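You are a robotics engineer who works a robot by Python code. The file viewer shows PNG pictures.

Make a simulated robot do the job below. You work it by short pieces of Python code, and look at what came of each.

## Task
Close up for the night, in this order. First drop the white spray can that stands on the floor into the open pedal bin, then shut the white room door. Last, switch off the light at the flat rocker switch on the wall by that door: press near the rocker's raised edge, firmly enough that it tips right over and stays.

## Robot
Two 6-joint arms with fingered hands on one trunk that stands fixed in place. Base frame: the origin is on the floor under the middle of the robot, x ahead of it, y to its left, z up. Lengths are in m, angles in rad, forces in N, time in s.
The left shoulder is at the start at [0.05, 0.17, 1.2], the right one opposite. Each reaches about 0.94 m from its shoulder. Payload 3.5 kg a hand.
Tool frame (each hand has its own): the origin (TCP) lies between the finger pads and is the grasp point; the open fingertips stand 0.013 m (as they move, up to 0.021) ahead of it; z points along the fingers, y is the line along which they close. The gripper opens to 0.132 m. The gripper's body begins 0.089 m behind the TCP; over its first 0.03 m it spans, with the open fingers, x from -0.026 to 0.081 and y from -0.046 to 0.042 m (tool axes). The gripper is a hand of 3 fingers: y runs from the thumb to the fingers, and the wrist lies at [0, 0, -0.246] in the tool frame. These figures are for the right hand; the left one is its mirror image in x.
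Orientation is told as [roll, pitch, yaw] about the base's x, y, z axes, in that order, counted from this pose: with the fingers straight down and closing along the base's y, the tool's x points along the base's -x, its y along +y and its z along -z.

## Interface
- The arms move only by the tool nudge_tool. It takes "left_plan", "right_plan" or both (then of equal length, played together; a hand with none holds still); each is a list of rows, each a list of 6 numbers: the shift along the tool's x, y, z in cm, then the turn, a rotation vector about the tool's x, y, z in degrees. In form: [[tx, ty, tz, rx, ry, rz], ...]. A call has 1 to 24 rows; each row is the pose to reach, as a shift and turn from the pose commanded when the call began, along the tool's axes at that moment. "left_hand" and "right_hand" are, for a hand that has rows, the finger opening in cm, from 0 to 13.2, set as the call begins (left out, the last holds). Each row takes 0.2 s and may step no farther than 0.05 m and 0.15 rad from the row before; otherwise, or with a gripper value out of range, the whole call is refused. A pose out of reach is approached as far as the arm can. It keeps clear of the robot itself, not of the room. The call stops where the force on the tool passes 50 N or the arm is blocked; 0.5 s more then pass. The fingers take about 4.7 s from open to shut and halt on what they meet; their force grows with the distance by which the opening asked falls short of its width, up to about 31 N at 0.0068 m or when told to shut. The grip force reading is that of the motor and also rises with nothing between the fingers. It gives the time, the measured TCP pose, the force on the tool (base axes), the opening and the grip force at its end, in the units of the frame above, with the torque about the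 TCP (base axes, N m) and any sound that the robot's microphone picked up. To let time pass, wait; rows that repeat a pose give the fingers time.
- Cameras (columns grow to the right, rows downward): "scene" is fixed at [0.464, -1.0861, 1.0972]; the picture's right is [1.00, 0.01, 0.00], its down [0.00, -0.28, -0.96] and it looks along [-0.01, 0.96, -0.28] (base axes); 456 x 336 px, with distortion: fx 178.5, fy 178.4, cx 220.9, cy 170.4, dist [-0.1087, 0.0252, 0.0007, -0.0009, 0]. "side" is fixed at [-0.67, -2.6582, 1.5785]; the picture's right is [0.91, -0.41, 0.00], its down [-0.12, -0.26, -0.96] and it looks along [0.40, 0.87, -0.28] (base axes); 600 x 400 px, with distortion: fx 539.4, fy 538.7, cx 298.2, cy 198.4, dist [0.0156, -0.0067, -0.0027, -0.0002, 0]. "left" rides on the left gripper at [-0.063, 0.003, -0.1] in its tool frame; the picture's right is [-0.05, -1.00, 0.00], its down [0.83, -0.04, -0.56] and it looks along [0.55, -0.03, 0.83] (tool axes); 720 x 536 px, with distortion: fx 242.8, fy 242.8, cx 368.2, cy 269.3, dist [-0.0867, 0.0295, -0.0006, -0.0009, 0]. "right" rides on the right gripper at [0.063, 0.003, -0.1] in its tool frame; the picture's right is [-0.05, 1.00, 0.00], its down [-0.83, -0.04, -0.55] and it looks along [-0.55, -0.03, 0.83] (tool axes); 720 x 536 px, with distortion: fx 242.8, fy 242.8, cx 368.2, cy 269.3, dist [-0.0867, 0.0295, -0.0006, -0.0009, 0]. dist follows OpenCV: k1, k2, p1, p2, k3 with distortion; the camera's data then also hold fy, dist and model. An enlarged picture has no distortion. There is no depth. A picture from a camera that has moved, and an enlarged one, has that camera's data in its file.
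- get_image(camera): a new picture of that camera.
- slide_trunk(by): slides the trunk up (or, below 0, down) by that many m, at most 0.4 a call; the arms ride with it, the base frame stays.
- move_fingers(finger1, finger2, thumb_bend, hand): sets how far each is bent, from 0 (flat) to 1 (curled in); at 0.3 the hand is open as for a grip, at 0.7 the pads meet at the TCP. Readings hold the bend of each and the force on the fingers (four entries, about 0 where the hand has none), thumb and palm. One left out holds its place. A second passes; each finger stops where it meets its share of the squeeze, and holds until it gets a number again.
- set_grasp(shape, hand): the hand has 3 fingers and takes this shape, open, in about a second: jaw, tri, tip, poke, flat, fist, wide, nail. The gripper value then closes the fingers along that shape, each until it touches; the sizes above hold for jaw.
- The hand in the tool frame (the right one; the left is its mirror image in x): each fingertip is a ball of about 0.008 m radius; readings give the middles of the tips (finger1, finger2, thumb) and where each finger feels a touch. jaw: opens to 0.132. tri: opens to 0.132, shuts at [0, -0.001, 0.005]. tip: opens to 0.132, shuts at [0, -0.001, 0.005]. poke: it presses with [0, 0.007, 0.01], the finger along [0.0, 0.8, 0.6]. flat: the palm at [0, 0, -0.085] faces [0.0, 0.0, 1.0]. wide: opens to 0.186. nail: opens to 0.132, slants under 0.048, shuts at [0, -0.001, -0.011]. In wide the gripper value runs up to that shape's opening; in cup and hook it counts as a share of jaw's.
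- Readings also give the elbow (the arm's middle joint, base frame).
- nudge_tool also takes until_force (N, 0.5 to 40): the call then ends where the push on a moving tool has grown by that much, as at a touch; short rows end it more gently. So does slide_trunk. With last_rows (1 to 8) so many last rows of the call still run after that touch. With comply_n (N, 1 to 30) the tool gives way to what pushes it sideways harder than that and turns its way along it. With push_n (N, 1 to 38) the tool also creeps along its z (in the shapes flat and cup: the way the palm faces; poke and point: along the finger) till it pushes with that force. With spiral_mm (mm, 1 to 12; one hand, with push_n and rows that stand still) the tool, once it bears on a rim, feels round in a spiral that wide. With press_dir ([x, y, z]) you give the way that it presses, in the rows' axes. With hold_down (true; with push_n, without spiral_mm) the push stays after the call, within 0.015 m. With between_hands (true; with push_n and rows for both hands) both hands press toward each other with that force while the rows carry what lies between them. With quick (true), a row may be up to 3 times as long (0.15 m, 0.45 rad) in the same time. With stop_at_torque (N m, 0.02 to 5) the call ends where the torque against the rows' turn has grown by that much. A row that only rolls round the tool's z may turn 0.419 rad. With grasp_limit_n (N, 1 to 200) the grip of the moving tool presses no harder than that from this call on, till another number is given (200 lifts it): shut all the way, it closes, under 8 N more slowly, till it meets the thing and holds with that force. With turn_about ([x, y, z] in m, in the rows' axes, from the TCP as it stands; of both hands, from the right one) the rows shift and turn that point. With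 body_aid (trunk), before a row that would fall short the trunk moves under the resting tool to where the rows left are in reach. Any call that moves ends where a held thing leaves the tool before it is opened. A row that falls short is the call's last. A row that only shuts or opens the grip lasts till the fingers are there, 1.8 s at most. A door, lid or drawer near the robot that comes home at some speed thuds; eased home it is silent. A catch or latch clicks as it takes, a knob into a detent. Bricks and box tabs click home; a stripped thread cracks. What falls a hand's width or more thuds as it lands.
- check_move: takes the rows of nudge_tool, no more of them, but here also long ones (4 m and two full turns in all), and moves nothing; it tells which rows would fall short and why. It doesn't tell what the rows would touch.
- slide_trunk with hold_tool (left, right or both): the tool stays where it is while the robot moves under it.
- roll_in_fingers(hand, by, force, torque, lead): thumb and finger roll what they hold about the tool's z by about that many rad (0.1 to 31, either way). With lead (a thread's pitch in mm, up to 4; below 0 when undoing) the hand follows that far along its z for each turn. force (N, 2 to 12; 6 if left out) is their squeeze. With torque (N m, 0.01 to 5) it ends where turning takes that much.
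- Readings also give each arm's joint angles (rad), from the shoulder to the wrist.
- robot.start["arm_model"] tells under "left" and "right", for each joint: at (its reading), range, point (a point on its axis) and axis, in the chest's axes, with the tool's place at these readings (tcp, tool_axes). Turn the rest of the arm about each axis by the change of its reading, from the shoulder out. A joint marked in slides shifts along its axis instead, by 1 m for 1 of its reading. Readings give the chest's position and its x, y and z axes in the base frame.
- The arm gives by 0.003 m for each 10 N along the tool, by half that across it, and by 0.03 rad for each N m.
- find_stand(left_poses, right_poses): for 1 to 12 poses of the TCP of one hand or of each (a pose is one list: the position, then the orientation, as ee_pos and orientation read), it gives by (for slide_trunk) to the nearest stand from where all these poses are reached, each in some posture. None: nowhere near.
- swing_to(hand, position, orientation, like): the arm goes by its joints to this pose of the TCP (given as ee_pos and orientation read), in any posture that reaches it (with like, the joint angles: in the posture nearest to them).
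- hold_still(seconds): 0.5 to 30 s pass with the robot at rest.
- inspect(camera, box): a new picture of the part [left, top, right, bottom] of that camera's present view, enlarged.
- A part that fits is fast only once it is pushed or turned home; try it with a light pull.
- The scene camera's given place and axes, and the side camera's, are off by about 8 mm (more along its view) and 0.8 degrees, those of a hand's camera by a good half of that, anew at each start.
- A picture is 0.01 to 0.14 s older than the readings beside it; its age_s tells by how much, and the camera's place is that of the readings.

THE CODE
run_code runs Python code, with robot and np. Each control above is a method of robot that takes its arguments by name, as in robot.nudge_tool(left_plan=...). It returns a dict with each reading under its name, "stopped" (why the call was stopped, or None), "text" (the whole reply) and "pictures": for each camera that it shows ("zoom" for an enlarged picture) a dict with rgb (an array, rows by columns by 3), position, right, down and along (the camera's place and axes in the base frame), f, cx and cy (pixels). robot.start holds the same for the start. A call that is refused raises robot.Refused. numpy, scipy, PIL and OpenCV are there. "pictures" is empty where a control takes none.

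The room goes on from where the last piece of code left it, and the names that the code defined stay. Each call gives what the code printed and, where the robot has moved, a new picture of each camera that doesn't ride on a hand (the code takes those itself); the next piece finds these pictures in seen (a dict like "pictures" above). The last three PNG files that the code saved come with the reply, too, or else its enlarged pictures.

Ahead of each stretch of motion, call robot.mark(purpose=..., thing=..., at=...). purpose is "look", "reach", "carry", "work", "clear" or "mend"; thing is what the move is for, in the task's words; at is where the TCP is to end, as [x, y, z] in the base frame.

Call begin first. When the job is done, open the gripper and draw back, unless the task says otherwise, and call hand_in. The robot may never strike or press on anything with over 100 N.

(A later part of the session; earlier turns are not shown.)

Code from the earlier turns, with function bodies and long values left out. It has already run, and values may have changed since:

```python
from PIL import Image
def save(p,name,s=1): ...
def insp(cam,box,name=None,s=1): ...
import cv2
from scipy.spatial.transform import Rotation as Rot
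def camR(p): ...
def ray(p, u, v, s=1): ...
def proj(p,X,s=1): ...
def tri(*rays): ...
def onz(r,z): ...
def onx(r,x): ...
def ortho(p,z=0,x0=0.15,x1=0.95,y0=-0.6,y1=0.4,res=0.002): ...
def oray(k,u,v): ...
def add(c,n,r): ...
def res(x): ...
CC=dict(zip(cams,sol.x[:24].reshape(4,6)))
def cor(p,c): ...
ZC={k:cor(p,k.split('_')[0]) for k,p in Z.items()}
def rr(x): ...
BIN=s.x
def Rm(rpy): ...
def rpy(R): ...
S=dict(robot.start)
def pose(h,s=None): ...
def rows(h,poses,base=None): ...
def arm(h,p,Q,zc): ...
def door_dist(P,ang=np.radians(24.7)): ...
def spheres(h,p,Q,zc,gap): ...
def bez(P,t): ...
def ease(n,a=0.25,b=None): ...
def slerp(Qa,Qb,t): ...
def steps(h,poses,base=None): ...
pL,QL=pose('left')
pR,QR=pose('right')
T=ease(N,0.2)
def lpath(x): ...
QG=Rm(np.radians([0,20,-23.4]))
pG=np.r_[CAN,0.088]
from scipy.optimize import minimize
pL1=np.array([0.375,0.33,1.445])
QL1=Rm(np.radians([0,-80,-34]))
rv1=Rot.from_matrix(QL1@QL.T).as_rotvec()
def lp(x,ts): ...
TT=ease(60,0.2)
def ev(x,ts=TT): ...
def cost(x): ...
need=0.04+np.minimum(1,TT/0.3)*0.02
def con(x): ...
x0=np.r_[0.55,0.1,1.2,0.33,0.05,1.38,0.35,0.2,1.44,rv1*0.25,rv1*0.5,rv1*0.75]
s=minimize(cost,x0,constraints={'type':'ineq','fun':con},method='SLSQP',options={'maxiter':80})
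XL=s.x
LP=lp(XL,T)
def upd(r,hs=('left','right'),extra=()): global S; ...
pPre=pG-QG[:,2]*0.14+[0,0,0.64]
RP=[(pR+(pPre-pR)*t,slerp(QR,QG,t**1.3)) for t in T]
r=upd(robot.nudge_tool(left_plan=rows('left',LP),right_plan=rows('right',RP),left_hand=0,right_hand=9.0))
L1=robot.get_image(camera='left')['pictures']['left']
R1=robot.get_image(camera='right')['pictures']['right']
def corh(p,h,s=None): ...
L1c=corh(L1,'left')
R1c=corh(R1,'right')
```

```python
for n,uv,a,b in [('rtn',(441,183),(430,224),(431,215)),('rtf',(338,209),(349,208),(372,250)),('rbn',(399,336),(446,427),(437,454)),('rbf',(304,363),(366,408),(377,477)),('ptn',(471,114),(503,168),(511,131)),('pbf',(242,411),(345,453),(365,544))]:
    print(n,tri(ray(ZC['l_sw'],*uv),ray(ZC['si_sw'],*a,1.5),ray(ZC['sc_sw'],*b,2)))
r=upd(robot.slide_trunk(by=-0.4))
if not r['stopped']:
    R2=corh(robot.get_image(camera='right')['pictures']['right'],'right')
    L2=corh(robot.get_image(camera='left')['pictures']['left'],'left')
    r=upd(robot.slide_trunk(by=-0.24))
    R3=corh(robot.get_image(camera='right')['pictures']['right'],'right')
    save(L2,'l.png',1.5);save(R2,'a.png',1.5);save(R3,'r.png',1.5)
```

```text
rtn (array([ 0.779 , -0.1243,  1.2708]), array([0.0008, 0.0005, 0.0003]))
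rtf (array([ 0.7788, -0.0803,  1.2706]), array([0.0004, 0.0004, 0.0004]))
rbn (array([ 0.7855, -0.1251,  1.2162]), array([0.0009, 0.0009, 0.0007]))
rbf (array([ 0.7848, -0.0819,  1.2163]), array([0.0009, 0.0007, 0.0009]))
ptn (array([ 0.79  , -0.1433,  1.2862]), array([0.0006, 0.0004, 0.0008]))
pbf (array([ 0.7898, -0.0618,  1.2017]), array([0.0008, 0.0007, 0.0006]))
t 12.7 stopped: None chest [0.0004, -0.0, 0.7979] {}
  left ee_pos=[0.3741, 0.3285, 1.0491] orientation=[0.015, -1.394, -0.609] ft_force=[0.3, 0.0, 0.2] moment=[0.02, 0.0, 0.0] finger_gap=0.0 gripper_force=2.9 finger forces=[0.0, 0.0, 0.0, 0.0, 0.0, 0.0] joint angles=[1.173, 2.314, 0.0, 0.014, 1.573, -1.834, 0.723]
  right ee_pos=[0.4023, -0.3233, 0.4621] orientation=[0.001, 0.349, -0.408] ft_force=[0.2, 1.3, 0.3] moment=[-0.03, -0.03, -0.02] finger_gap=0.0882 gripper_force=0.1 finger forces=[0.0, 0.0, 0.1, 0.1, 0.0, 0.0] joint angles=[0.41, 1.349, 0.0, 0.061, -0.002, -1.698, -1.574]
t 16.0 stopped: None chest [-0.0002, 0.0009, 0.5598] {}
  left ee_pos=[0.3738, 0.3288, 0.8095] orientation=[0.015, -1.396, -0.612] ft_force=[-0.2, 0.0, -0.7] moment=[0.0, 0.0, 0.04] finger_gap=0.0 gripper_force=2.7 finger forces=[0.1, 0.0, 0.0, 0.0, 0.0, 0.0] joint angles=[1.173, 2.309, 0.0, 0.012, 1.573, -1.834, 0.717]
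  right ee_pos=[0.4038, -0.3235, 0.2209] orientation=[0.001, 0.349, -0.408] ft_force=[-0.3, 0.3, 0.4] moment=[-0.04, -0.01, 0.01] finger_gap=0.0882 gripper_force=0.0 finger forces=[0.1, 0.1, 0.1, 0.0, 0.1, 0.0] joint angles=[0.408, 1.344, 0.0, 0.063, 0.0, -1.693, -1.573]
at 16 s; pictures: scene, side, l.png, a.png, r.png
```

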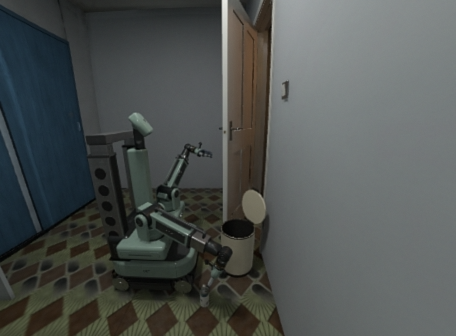

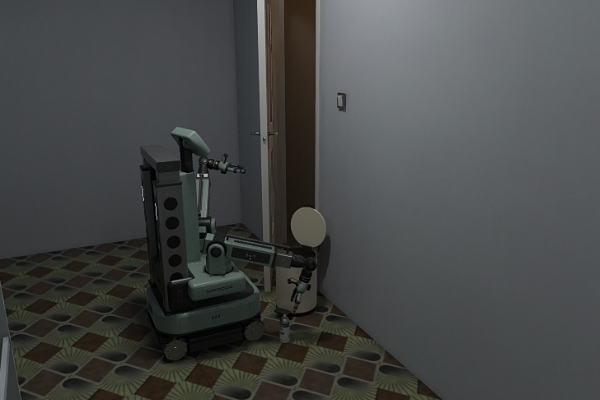

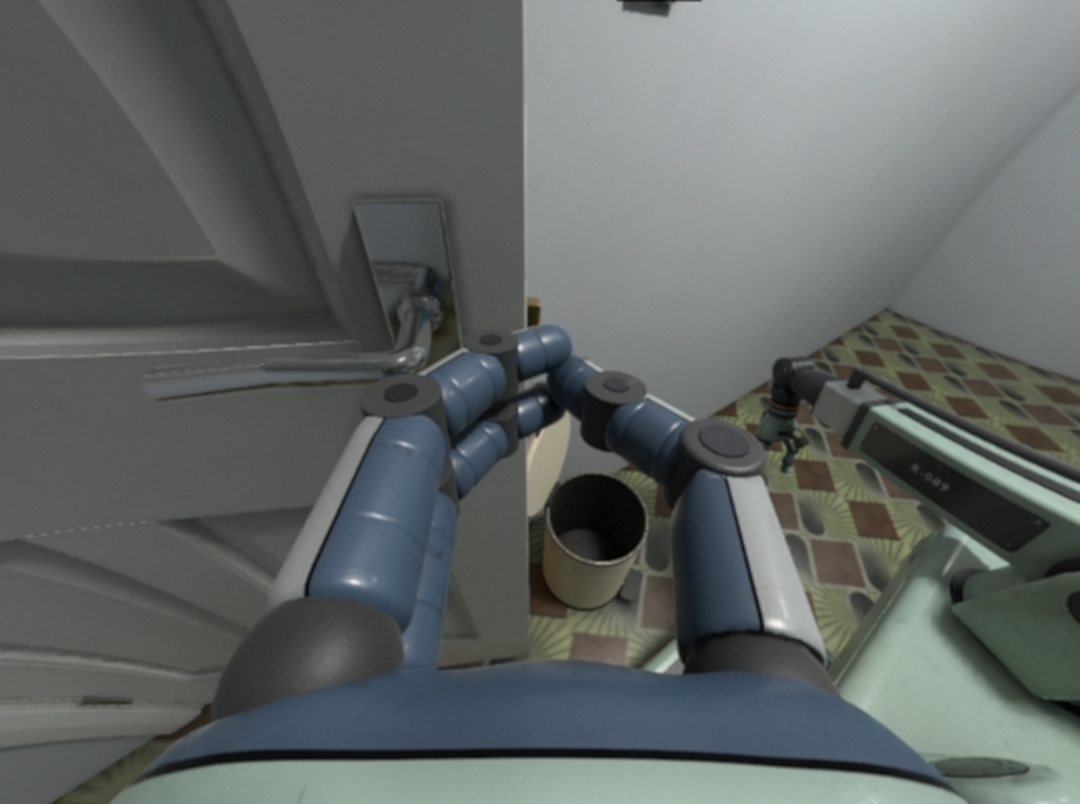

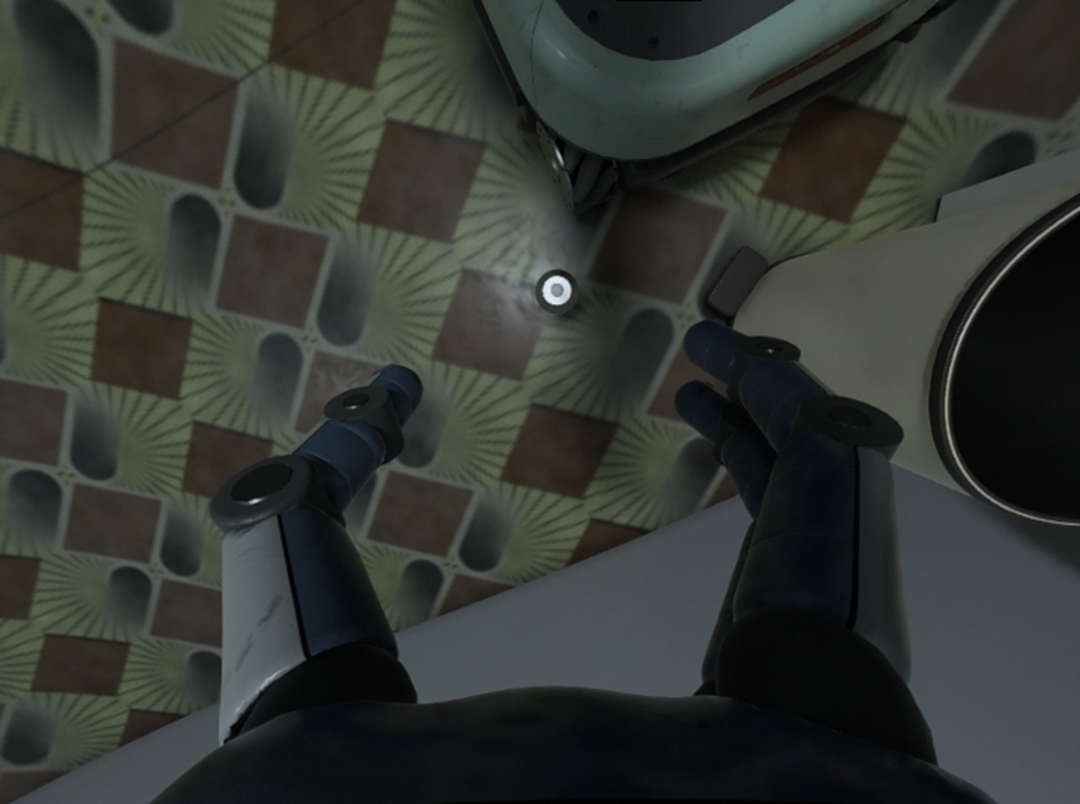

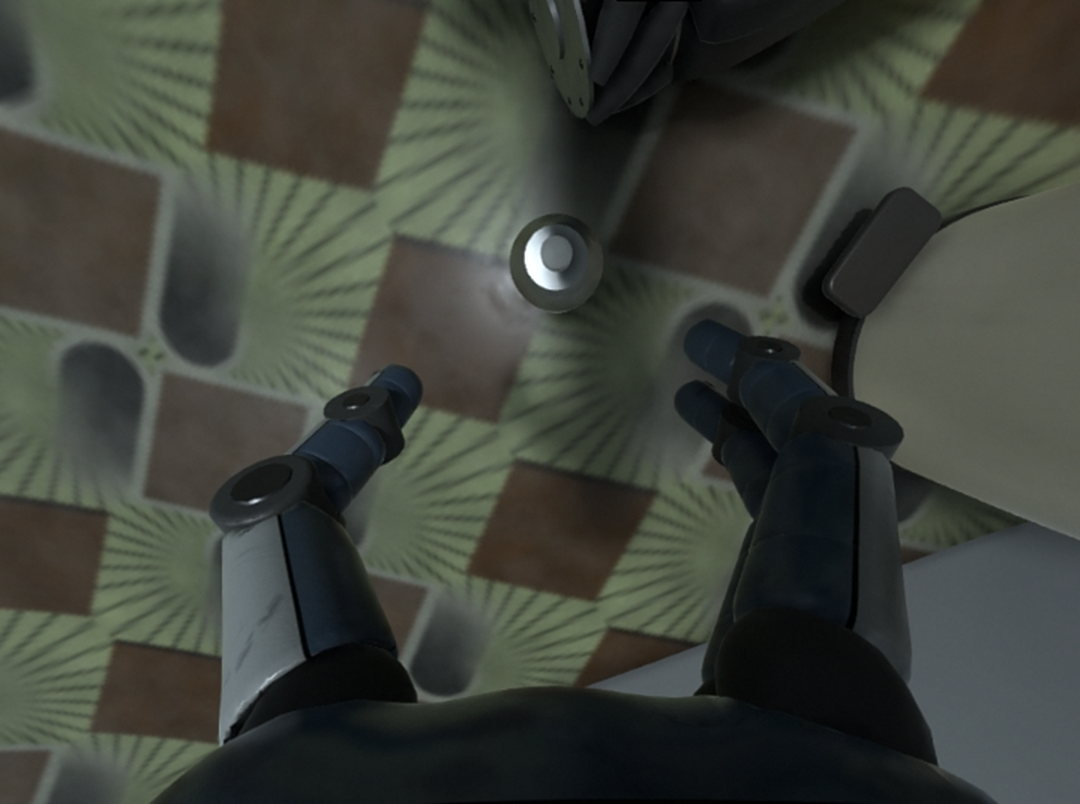

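```python
print(onz(ray(R3,557,252,1.5),0.158),onz(ray(R3,556.5,263,1.5),0.115),onz(ray(R2,557,290,1.5),0.158),tri(ray(R3,557,252,1.5),ray(ZC['sc_can'],443,171,2),ray(ZC['si_can'],442,126,1.5)))
CAN=onz(ray(R3,557,252,1.5),0.158)[:2]
p=ZC['si_can']
for z in (0,0.05,0.08,0.1,0.115,0.14,0.158): print(z,proj(p,np.r_[CAN,z],1.5))
pG=np.r_[CAN,0.085]-QG[:,2]*0.004
pR,QR=pose('right')
RP=[(pR+(pG-pR)*t,QG) for t in ease(8,0.3)]
print(pG,robot.check_move(right_plan=rows('right',RP))['text'])
print('nozzle in tool',QG.T@(np.r_[CAN,0.16]-pG))
```

```text
[ 0.3573 -0.3018  0.158 ] [ 0.3563 -0.302   0.115 ] [ 0.3571 -0.3035  0.158 ] (array([ 0.3589, -0.3021,  0.1586]), array([0.0015, 0.0012, 0.0003]))
0 [[440.1532 472.6326]]
0.05 [[439.2856 364.6723]]
0.08 [[438.761  299.3815]]
0.1 [[438.4095 255.6376]]
0.115 [[438.1449 222.7153]]
0.14 [[437.7022 167.6254]]
0.158 [[437.3821 127.79  ]]
[ 0.3585 -0.3024  0.0888] every row is in reach
right fingertips at the last pose, as now bent (base frame): [[0.367, -0.25, 0.087], [0.388, -0.259, 0.079], [0.336, -0.352, 0.085]]
nozzle in tool [ 0.0257 -0.     -0.0665]
at 16 s; pictures: scene, side
```

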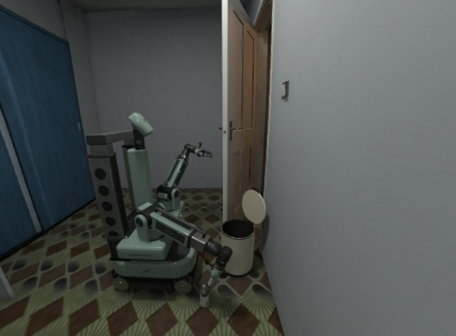

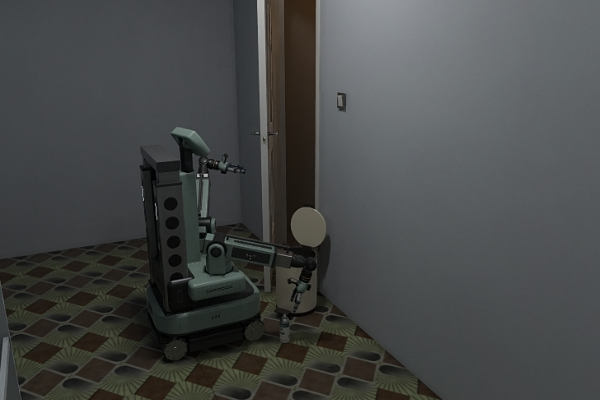

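```python
pG=np.r_[CAN,0.088]-QG[:,2]*0.004
RP=[(pR+(pG-pR)*t,QG) for t in ease(8,0.3)]
robot.mark(purpose='reach',thing='white spray can',at=list(map(float,pG)))
r=upd(robot.nudge_tool(right_plan=rows('right',RP),right_hand=7.8),('right',))
R4=corh(robot.get_image(camera='right')['pictures']['right'],'right');save(R4,'a.png',1.5)
if not r['stopped'] and np.linalg.norm(pose('right')[0]-pG)<0.006:
    r=upd(robot.nudge_tool(right_plan=[[0]*6],right_hand=0,grasp_limit_n=16),('right',),('fingertips',))
    print(r['text'])
R5=corh(robot.get_image(camera='right')['pictures']['right'],'right');save(R5,'b.png',1.5)
_=insp('scene',[170,240,260,315],'c.png',2)
```

```text
t 18.1 stopped: None chest [-0.0002, 0.0009, 0.5598] {}
  right ee_pos=[0.3577, -0.3031, 0.0929] orientation=[0.001, 0.349, -0.408] ft_force=[-0.5, 0.1, 0.1] moment=[0.0, 0.01, -0.03] finger_gap=0.0776 gripper_force=0.1 finger forces=[0.1, 0.0, 0.0, 0.0, 0.0, 0.0] joint angles=[0.407, 1.054, 0.0, 0.063, 0.0, -1.405, -1.571]
t 20.9 stopped: None chest [-0.0002, 0.0008, 0.5598] {}
  right ee_pos=[0.3576, -0.3031, 0.0934] orientation=[0.001, 0.349, -0.408] ft_force=[-0.8, -0.1, -0.8] moment=[0.0, 0.01, 0.0] finger_gap=0.0448 gripper_force=16.4 finger forces=[7.5, 7.3, 0.0, 0.0, 15.0, 0.0] joint angles=[0.407, 1.056, 0.0, 0.063, 0.0, -1.405, -1.571] fingertips=[[0.0119, 0.0308, 0.0058], [-0.0112, 0.0312, 0.0054], [0.0, -0.0313, 0.0041]]
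clock: 20.9
left_ee_pos: [0.3738, 0.3288, 0.809]
left_orientation: [0.016, -1.396, -0.61]
left_ft_force: [-0.3, -0.4, 0.2]
left_mean force: [-0.02, -0.01, 0.08]
left_moment: [-0.01, -0.02, 0.01]
left_finger_gap: 0.0
left_gripper_force: 2.5
left_shape: jaw
left_bend: [0.72, 0.72, 0.71]
left_finger forces: [0.1, 0.0, 0.0, 0.0, 0.1, 0.0]
left_fingertips: [[-0.0118, 0.0018, 0.005], [0.0121, 0.0019, 0.005], [0.0, -0.0059, 0.0027]]
left_joint angles: [1.173, 2.307, 0.0, 0.012, 1.571, -1.834, 0.717]
left_elbow: [0.1446, 0.394, 0.7832]
right_ee_pos: [0.3576, -0.3031, 0.0934]
right_orientation: [0.001, 0.349, -0.408]
right_ft_force: [-0.8, -0.1, -0.8]
right_mean force: [-0.09, 0.0, 0.04]
right_moment: [0.0, 0.01, 0.0]
right_finger_gap: 0.0448
right_gripper_force: 16.4
right_shape: jaw
right_bend: [0.56, 0.56, 0.57]
right_finger forces: [7.5, 7.3, 0.0, 0.0, 15.0, 0.0]
right_fingertips: [[0.0119, 0.0308, 0.0058], [-0.0112, 0.0312, 0.0054], [0.0, -0.0313, 0.0041]]
right_touch: [[0.0097, 0.026, 0.0045], [-0.0108, 0.0262, 0.0062], [0.0001, -0.0245, 0.0035]]
right_joint angles: [0.407, 1.056, 0.0, 0.063, 0.0, -1.405, -1.571]
right_elbow: [0.3538, -0.3026, 0.3716]
right joints allow a turn about the tool's z of: [4.538, -1.396]
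trunk travel left (down, up): [-0.045, 0.665]
chest position: [-0.0002, 0.0008, 0.5598]
chest axes: [[1.0, 0.0, 0.0003], [0.0, 1.0, -0.0001], [-0.0003, 0.0001, 1.0]]
at 21 s; pictures: scene, side, a.png, b.png, c.png
```

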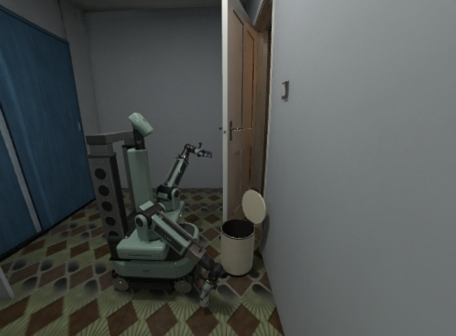

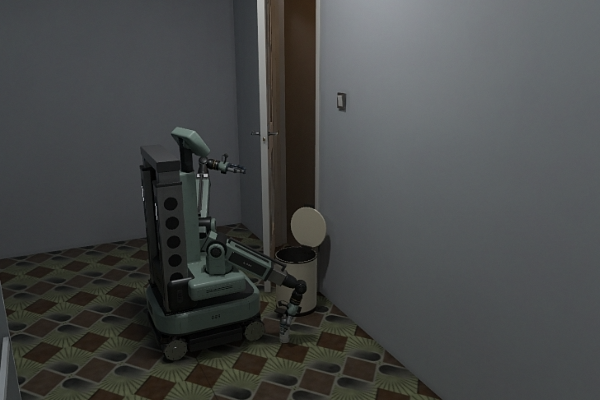

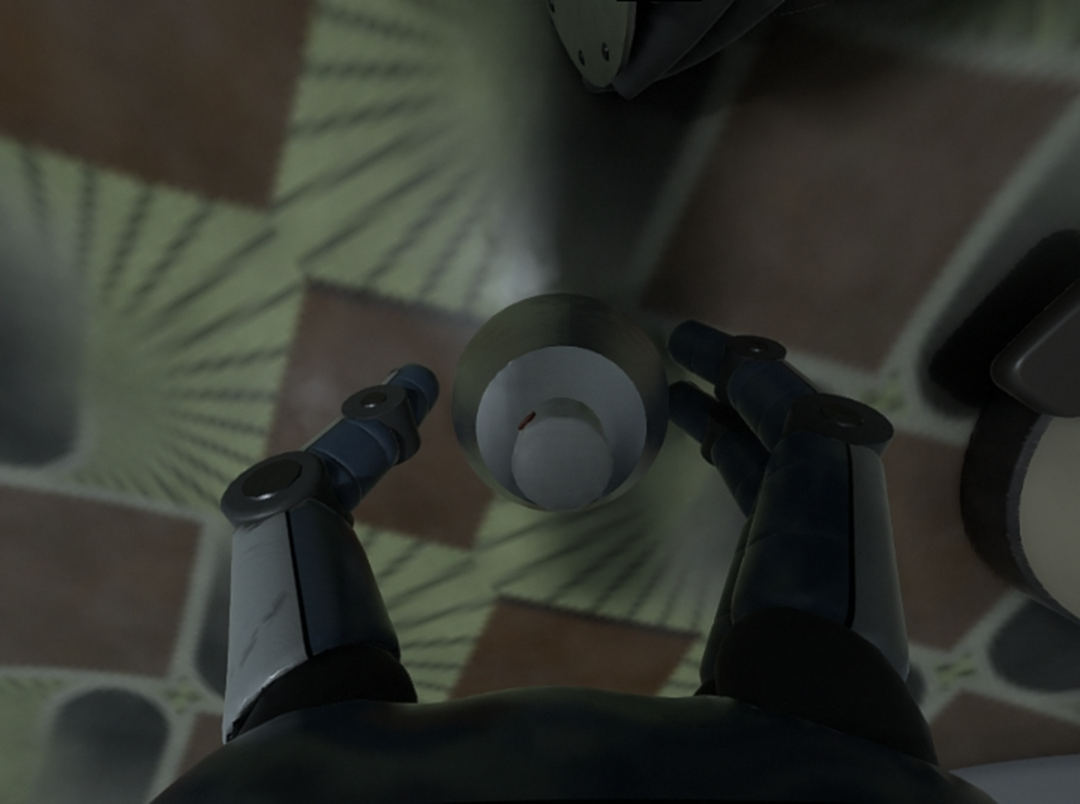

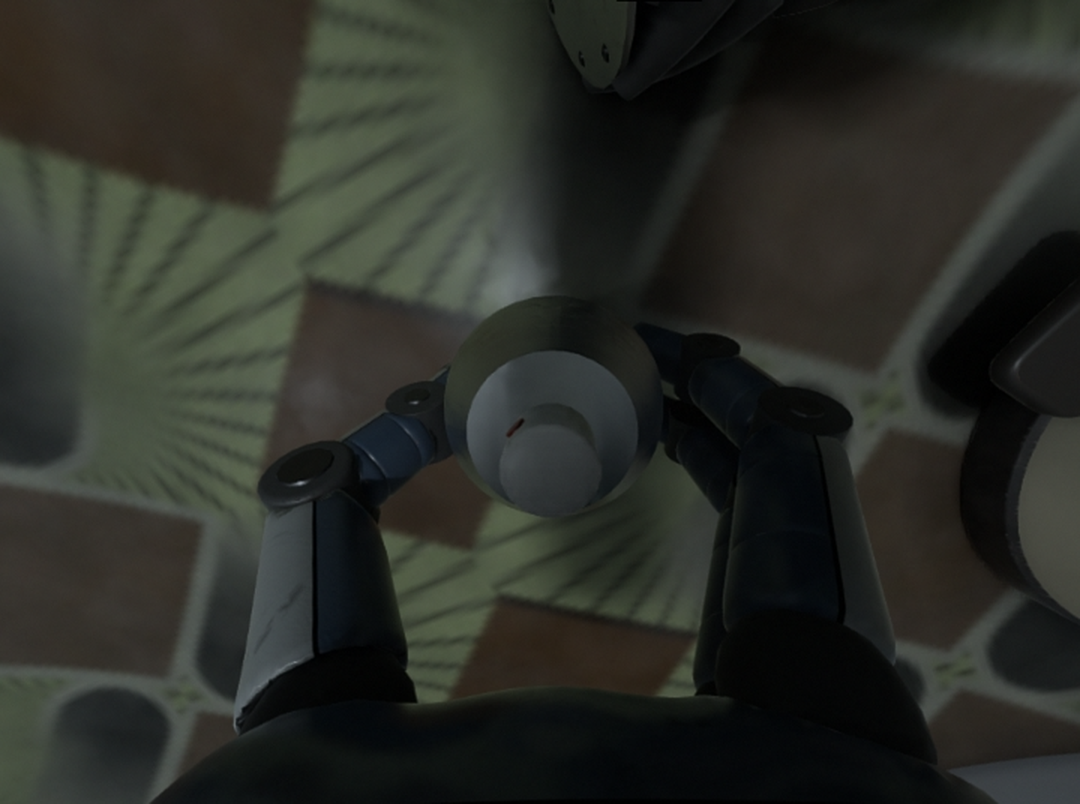

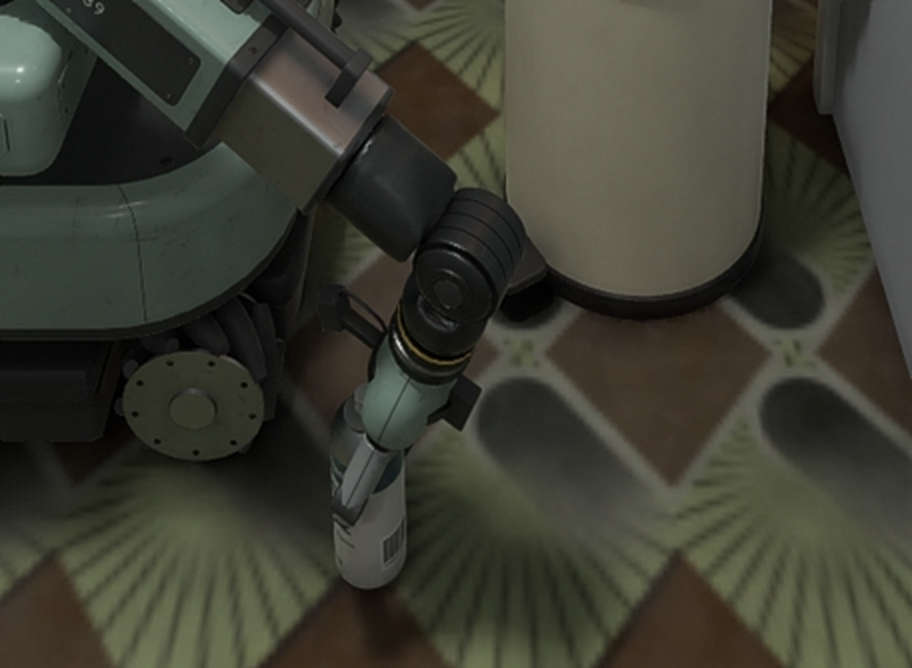

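```python
pR,QR=pose('right')
canT=[QR.T@(np.r_[CAN,z]-pR) for z in(0.02,0.06,0.11)]
LIDN=np.array([0.85,0.527,0]);LIDN/=np.linalg.norm(LIDN)
lid_b=np.r_[BIN[:2],0.35]+LIDN*0.122;lid_t=np.array([0.704,0.099,0.59]);lc=(lid_b+lid_t)/2;lu=(lid_t-lid_b)/np.linalg.norm(lid_t-lid_b);lv=np.array([-LIDN[1],LIDN[0],0])
th=np.linspace(0,2*np.pi,72)
LIDP=np.array([lc+rr_*(np.cos(t)*lu+np.sin(t)*lv) for rr_ in(0,0.03,0.06,0.09,0.122) for t in th])
RIM=np.c_[BIN[0]+BIN[3]*np.cos(th),BIN[1]+BIN[3]*np.sin(th),np.full(72,BIN[2])]
def bin_dist(C):
    rad=np.linalg.norm(C[:,:2]-BIN[:2],axis=1)
    d=np.hypot(rad-BIN[3],np.maximum(0,C[:,2]-BIN[2]))-0.005
    return d,np.linalg.norm(C[:,None]-LIDP[None],axis=2).min(1)-0.01
def rep(P,gap=0.05,zc=0.56,can=True):
    for p,Q in P:
        C,r=spheres('right',p,Q,zc,gap)
        if can: C=np.vstack([C]+[p+Q@c for c in canT]);r=np.r_[r,0.033,0.027,0.027]
        a=arm('right',p,Q,zc);d,l=bin_dist(C)
        print(np.round(p,3),np.round([a['d'],a['el'],a['bend'],(d-r).min(),(l-r).min()],3))
QB=Rm(np.radians([0,2,19.6]));rad=np.array([np.cos(0.342),np.sin(0.342),0])
pB=np.r_[BIN[:2],0.45]+rad*0.01
def arc(ctrl,ts):
    u=np.linspace(0,1,300);P=np.array([bez(ctrl,t) for t in u]);s=np.r_[0,np.cumsum(np.linalg.norm(np.diff(P,axis=0),axis=1))]
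    return [bez(ctrl,np.interp(t*s[-1],s,u)) for t in ts]
ts=ease(22,0.25)
P=arc([pR,pR+[0.02,0,0.2],[0.46,-0.28,0.52],[0.56,-0.06,0.56],pB],ts)
RP=[(p,Rm(np.radians([0,20-18*min(1,t/0.7),-23.4+43*t**1.5]))) for p,t in zip(P,ts)]
rep(RP);print(steps('right',RP));rep([(np.r_[pB[:2],z],QB) for z in(0.35,0.25,0.2,0.17)],0.08)
print(robot.check_move(right_plan=rows('right',RP))['text'])
def over(p,pts,name,s=1.5):
    im=cv2.resize(np.asarray(p['rgb']).astype(np.uint8),None,fx=s,fy=s,interpolation=cv2.INTER_CUBIC)
    for u,v in proj(p,pts,s):
        if abs(u)<5000 and abs(v)<5000: cv2.circle(im,(int(round(u)),int(round(v))),1,(255,0,0),-1)
    Image.fromarray(im).save(name)
over(R1c,np.vstack([RIM,LIDP[-72:]]),'a.png');over(L2,np.vstack([RIM,LIDP[-72:]]),'b.png')
```

```text
[ 0.358 -0.303  0.097] [  0.478 -28.947  80.912   0.202   0.402]
[ 0.359 -0.303  0.108] [  0.472 -27.726  81.709   0.201   0.4  ]
[ 0.362 -0.303  0.127] [  0.463 -25.617  83.112   0.2     0.397]
[ 0.365 -0.302  0.153] [  0.451 -22.52   85.219   0.197   0.392]
[ 0.371 -0.3    0.186] [  0.438 -18.322  88.144   0.193   0.387]
[ 0.38  -0.297  0.227] [  0.427 -12.946  91.965   0.185   0.38 ]
[ 0.391 -0.291  0.266] [ 0.421 -7.432 95.923  0.175  0.373]
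[ 0.403 -0.282  0.305] [ 0.42  -1.953 99.847  0.162  0.364]
[ 0.416 -0.271  0.342] [  0.423   3.301 103.547   0.151   0.354]
[ 0.431 -0.256  0.378] [  0.431   8.14  106.833   0.139   0.336]
[ 0.447 -0.237  0.411] [  0.443  12.387 109.528   0.126   0.316]
[ 0.465 -0.215  0.441] [  0.458  15.893 111.481   0.099   0.293]
[ 0.484 -0.188  0.466] [  0.476  18.545 112.58    0.075   0.262]
[ 0.503 -0.157  0.485] [  0.494  20.267 112.747   0.058   0.226]
[ 0.523 -0.123  0.498] [  0.517  20.829 112.828   0.049   0.19 ]
[ 0.542 -0.087  0.503] [  0.541  20.379 112.378   0.052   0.155]
[ 0.56  -0.05   0.498] [  0.563  19.058 111.056   0.063   0.12 ]
[ 0.573 -0.021  0.487] [  0.578  17.366 109.365   0.073   0.093]
[0.582 0.    0.473] [  0.588  15.694 107.693   0.075   0.072]
[0.587 0.013 0.461] [  0.594  14.325 106.325   0.067   0.059]
[0.59  0.021 0.453] [  0.597  13.44  105.44    0.06    0.053]
[0.591 0.023 0.45 ] [  0.598  13.136 105.136   0.057   0.051]
(np.float64(0.041371937728179334), 0.06207334455561082)
[0.591 0.023 0.35 ] [ 0.583  3.524 95.524  0.044  0.047]
[0.591 0.023 0.25 ] [ 0.586 -6.288 85.712  0.04   0.037]
[0.591 0.023 0.2  ] [  0.593 -11.094  80.906   0.036   0.038]
[0.591 0.023 0.17 ] [  0.6   -13.908  78.092   0.036   0.05 ]
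every row is in reach
right fingertips at the last pose, as now bent (base frame): [[0.571, 0.049, 0.443], [0.593, 0.057, 0.442], [0.603, -0.006, 0.443]]
at 21 s; pictures: scene, side, a.png, b.png
```

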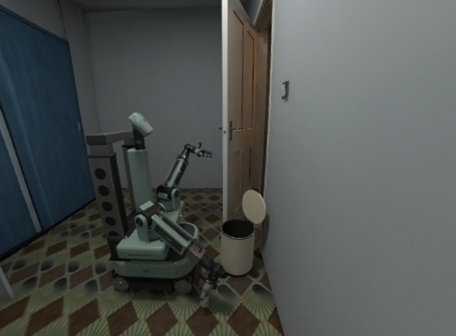

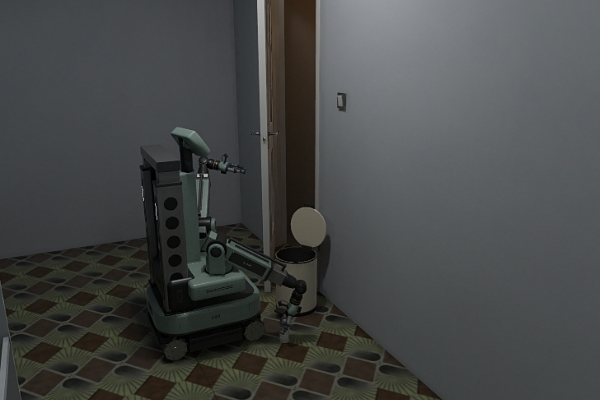

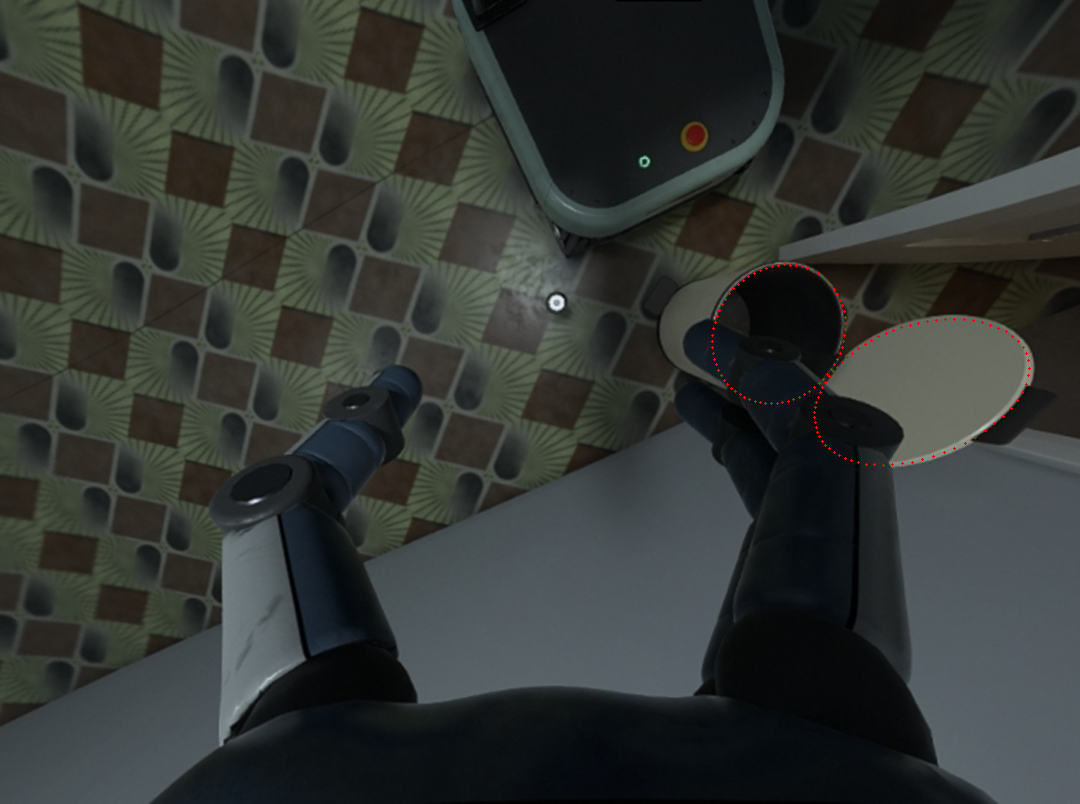

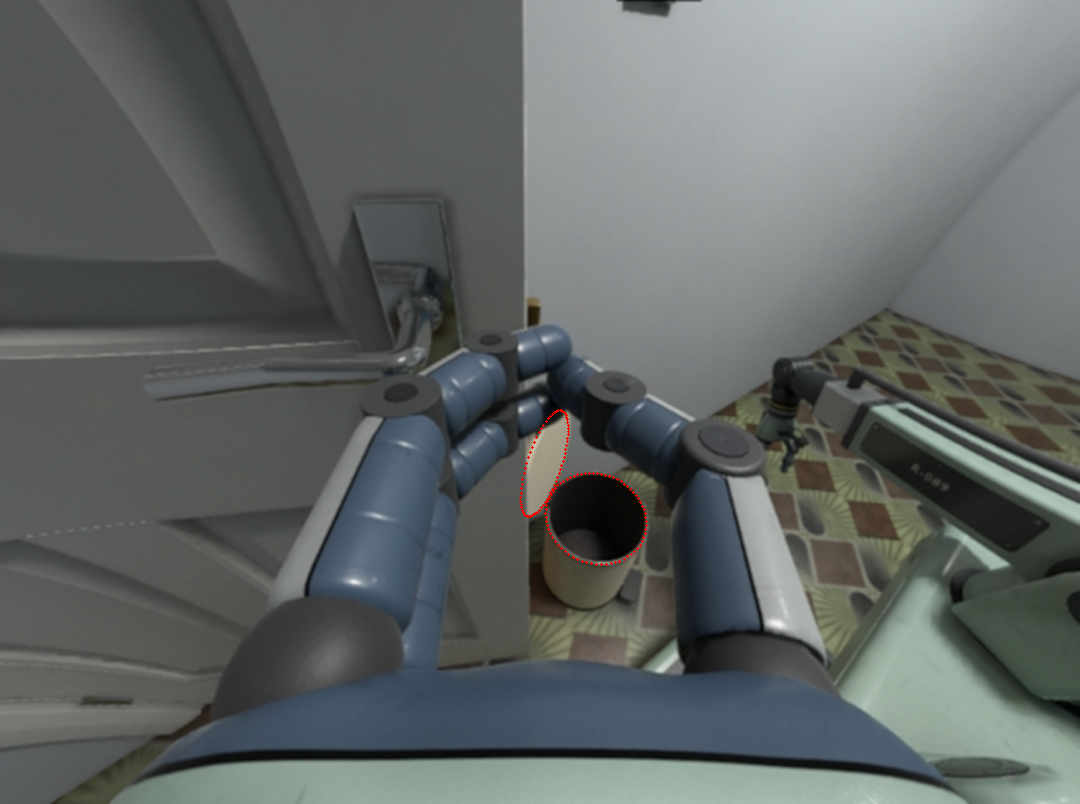

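```python
P=arc([pR,pR+[0.035,-0.005,0.2],[0.475,-0.295,0.525],[0.565,-0.06,0.56],pB],ts)
RP=[(p,Rm(np.radians([0,20-18*min(1,t/0.66),-23.4+43*t**1.5]))) for p,t in zip(P,ts)]
c=robot.check_move(right_plan=rows('right',RP))['text'];print(c)
assert c.startswith('every row')
robot.mark(purpose='carry',thing='white spray can',at=[float(pB[0]),float(pB[1]),0.18])
r=upd(robot.nudge_tool(right_plan=rows('right',RP)),('right',),('fingertips','touch'))
R6=corh(robot.get_image(camera='right')['pictures']['right'],'right');over(R6,RIM,'a.png')
_=insp('side',[220,160,370,330],'b.png',1.5)
_=insp('scene',[185,145,295,285],'c.png',2)
```

```text
every row is in reach
right fingertips at the last pose, as now bent (base frame): [[0.571, 0.049, 0.443], [0.593, 0.057, 0.442], [0.603, -0.006, 0.443]]
t 25.6 stopped: None chest [0.0, 0.0011, 0.5598] {}
  right ee_pos=[0.5922, 0.0239, 0.45] orientation=[-0.005, 0.04, 0.337] ft_force=[0.1, 0.8, -1.6] moment=[-0.03, 0.01, -0.02] finger_gap=0.0447 gripper_force=16.6 finger forces=[7.6, 7.2, 0.0, 0.0, 14.9, 0.0] joint angles=[-0.344, 1.796, 0.0, 0.182, -0.003, -1.836, -1.566] fingertips=[[0.0119, 0.0308, 0.0058], [-0.0112, 0.0312, 0.0054], [0.0, -0.0313, 0.0041]] touch=[[0.0098, 0.025, 0.0056], [-0.0104, 0.0268, 0.0047], [0.0008, -0.0255, 0.0042]]
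at 26 s; pictures: scene, side, a.png, b.png, c.png
```

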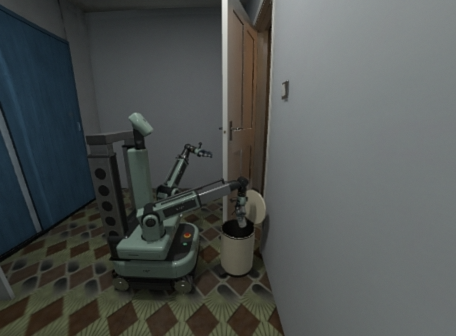

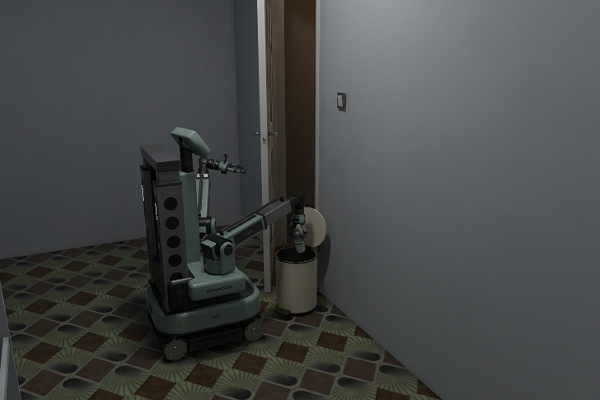

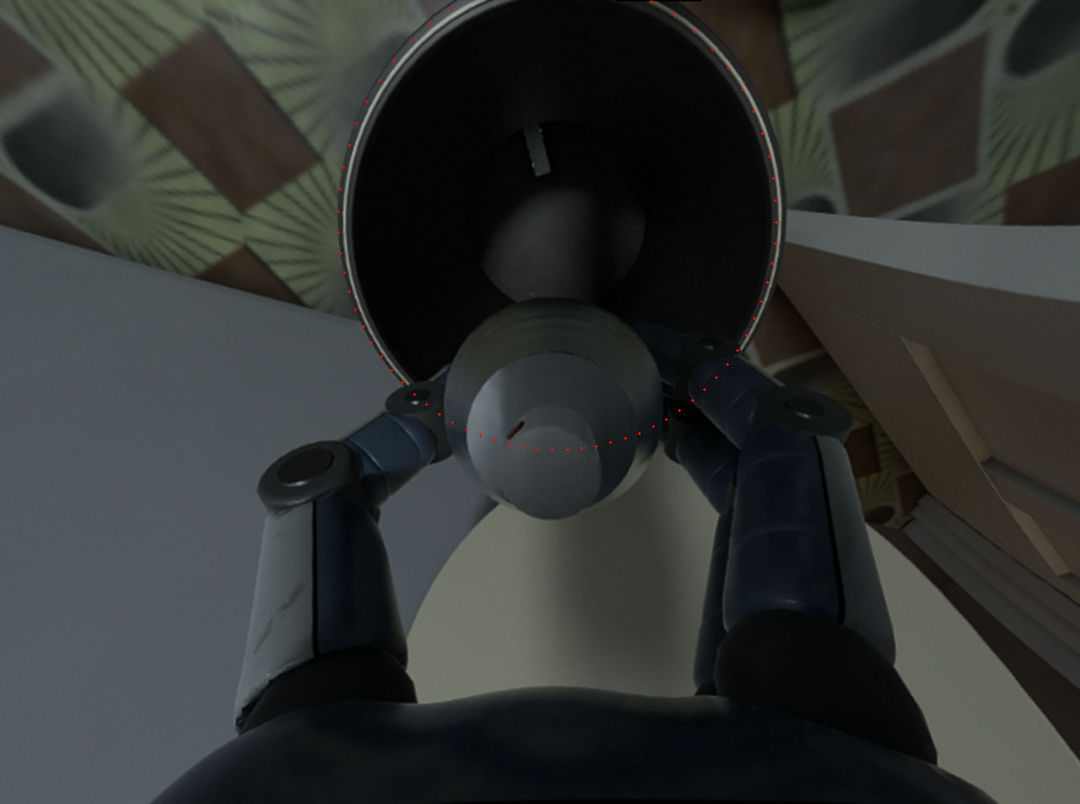

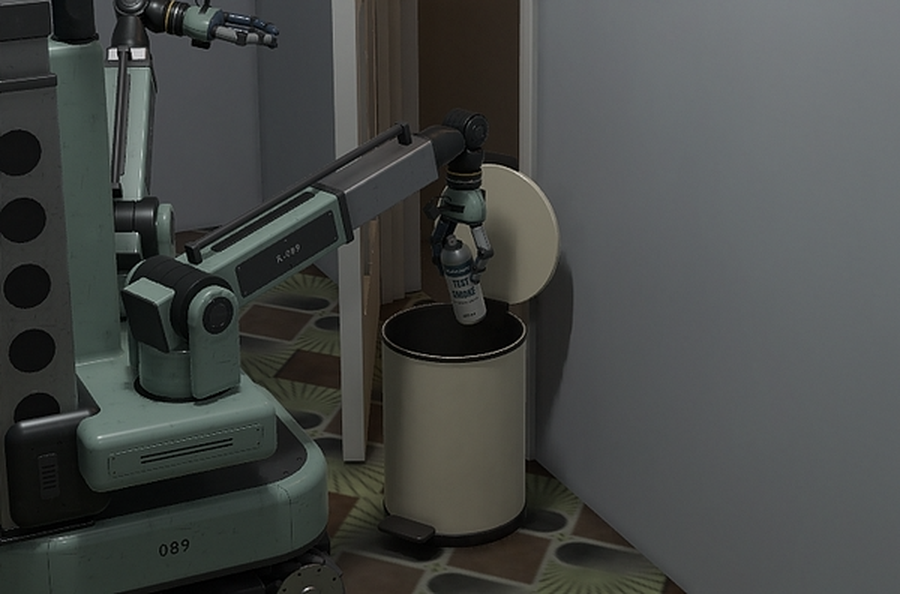

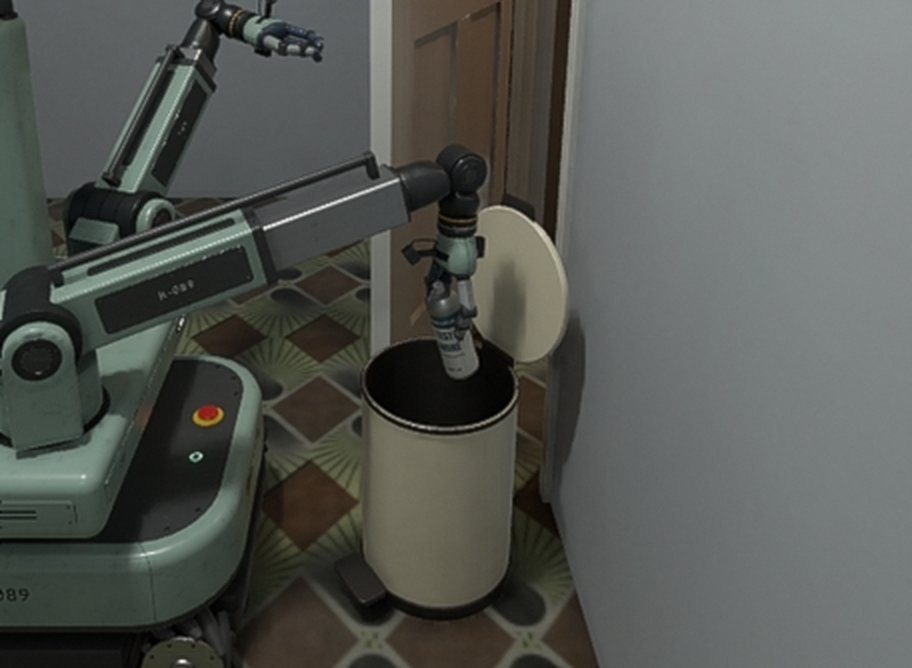

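```python
pR,QR=pose('right')
pD=np.r_[BIN[:2],0.19]+rad*0.006
QD=Rm(np.radians([0,4,19.6]))
RP=[(pR+(pD-pR)*t,slerp(QR,QD,t)) for t in ease(11,0.3)]
rep(RP[3::2],0.07)
robot.mark(purpose='carry',thing='white spray can',at=list(map(float,pD)))
r=upd(robot.nudge_tool(right_plan=rows('right',RP)),('right',))
if not r['stopped'] and np.linalg.norm(pose('right')[0]-pD)<0.01:
    robot.mark(purpose='clear',thing='white spray can',at=list(map(float,pD+[0,0,0.4])))
    r=upd(robot.nudge_tool(right_plan=[[0]*6],right_hand=7.0),('right',))
    print(r['text'][-700:])
R7=robot.get_image(camera='right')['pictures']['right'];save(R7,'a.png',1.5)
_=insp('scene',[185,145,295,285],'c.png',2)
```

```text
[0.591 0.023 0.37 ] [ 0.588  5.479 98.295  0.051  0.047]
[0.589 0.023 0.303] [ 0.586 -1.097 92.16   0.046  0.04 ]
[0.588 0.022 0.236] [ 0.592 -7.637 86.062  0.037  0.034]
[0.587 0.021 0.195] [  0.599 -11.512  82.454   0.036   0.041]
t 28.2 stopped: None chest [0.0, 0.0011, 0.5598] {}
  right ee_pos=[0.5884, 0.0212, 0.1875] orientation=[0.004, 0.069, 0.347] ft_force=[-0.1, -0.1, -0.2] moment=[-0.01, 0.01, -0.01] finger_gap=0.0447 gripper_force=16.1 finger forces=[7.6, 7.2, 0.0, 0.1, 14.8, 0.0] joint angles=[-0.342, 1.358, 0.0, 0.182, 0.003, -1.428, -1.576]
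t 29.4 stopped: None chest [-0.0001, 0.0011, 0.5598] {}
  right ee_pos=[0.5885, 0.0213, 0.1879] orientation=[0.004, 0.069, 0.347] ft_force=[-0.4, -0.7, 0.4] moment=[-0.03, 0.0, 0.02] finger_gap=0.0702 gripper_force=0.1 finger forces=[0.0, 0.1, 0.0, 0.1, 0.0, 0.0] joint angles=[-0.342, 1.358, 0.0, 0.182, 0.003, -1.428, -1.576]
47]
right_ft_force: [-0.4, -0.7, 0.4]
right_mean force: [-0.16, -0.08, -0.64]
right_moment: [-0.03, 0.0, 0.02]
right_finger_gap: 0.0702
right_gripper_force: 0.1
right_shape: jaw
right_bend: [0.49, 0.49, 0.49]
right_finger forces: [0.0, 0.1, 0.0, 0.1, 0.0, 0.0]
right_fingertips: [[0.0113, 0.0425, 0.0051], [-0.0117, 0.0434, 0.0054], [-0.0003, -0.0442, 0.0038]]
right_joint angles: [-0.342, 1.358, 0.0, 0.182, 0.003, -1.428, -1.576]
right_elbow: [0.5121, -0.0043, 0.451]
right joints allow a turn about the tool's z of: [4.538, -1.396]
trunk travel left (down, up): [-0.045, 0.665]
chest position: [-0.0001, 0.0011, 0.5598]
chest axes: [[1.0, 0.0, 0.0002], [0.0, 1.0, -0.0005], [-0.0002, 0.0005, 1.0]]
at 30 s; pictures: scene, side, a.png, c.png
```

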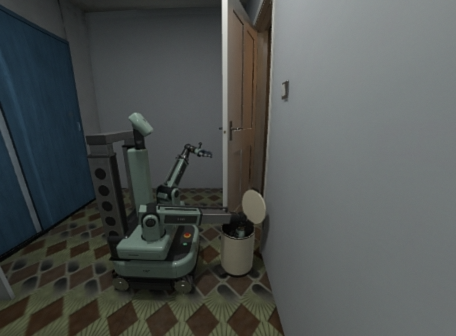

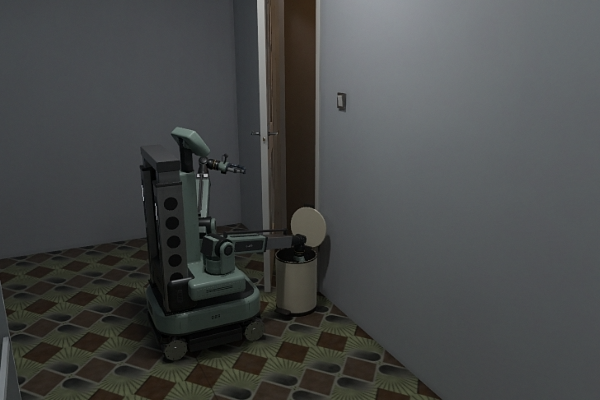

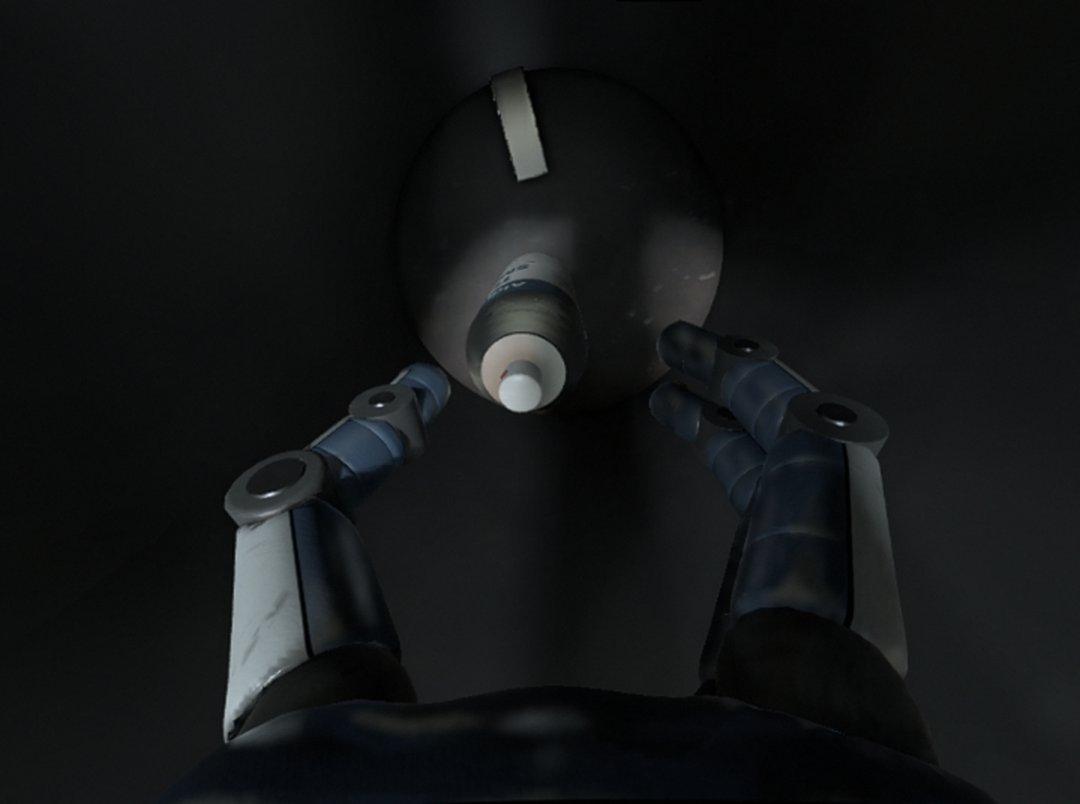

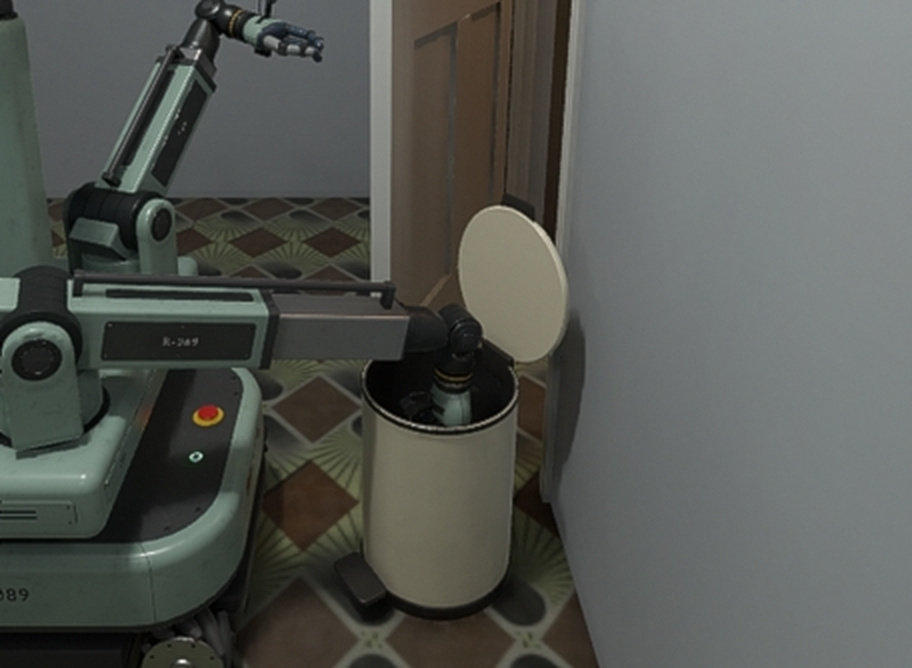

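```python
robot.mark(purpose='clear',thing='pedal bin',at=list(map(float,pD+[0,0,0.4])))
r=upd(robot.slide_trunk(by=0.4))
R8=corh(robot.get_image(camera='right')['pictures']['right'],'right');over(R8,RIM,'a.png')
L3=corh(robot.get_image(camera='left')['pictures']['left'],'left');save(L3,'b.png',1.5)
ZC['r_fr']=corh(insp('right',[440,120,720,400],'c.png',1.5),'right')
```

```text
t 35.1 stopped: None chest [0.0003, 0.0002, 0.9588] {}
  left ee_pos=[0.3734, 0.329, 1.2074] orientation=[0.014, -1.397, -0.609] ft_force=[0.5, -0.9, 0.2] moment=[0.0, 0.02, 0.02] finger_gap=0.0 gripper_force=2.3 finger forces=[0.1, 0.1, 0.0, 0.0, 0.1, 0.0] joint angles=[1.173, 2.311, 0.0, 0.012, 1.571, -1.834, 0.719]
  right ee_pos=[0.5877, 0.0225, 0.5875] orientation=[0.004, 0.069, 0.347] ft_force=[-0.1, 0.0, -0.5] moment=[0.01, -0.01, -0.01] finger_gap=0.0702 gripper_force=0.1 finger forces=[0.0, 0.1, 0.1, 0.0, 0.0, 0.0] joint angles=[-0.342, 1.36, 0.0, 0.182, 0.003, -1.429, -1.576]
at 35 s; pictures: scene, side, a.png, b.png, c.png
```

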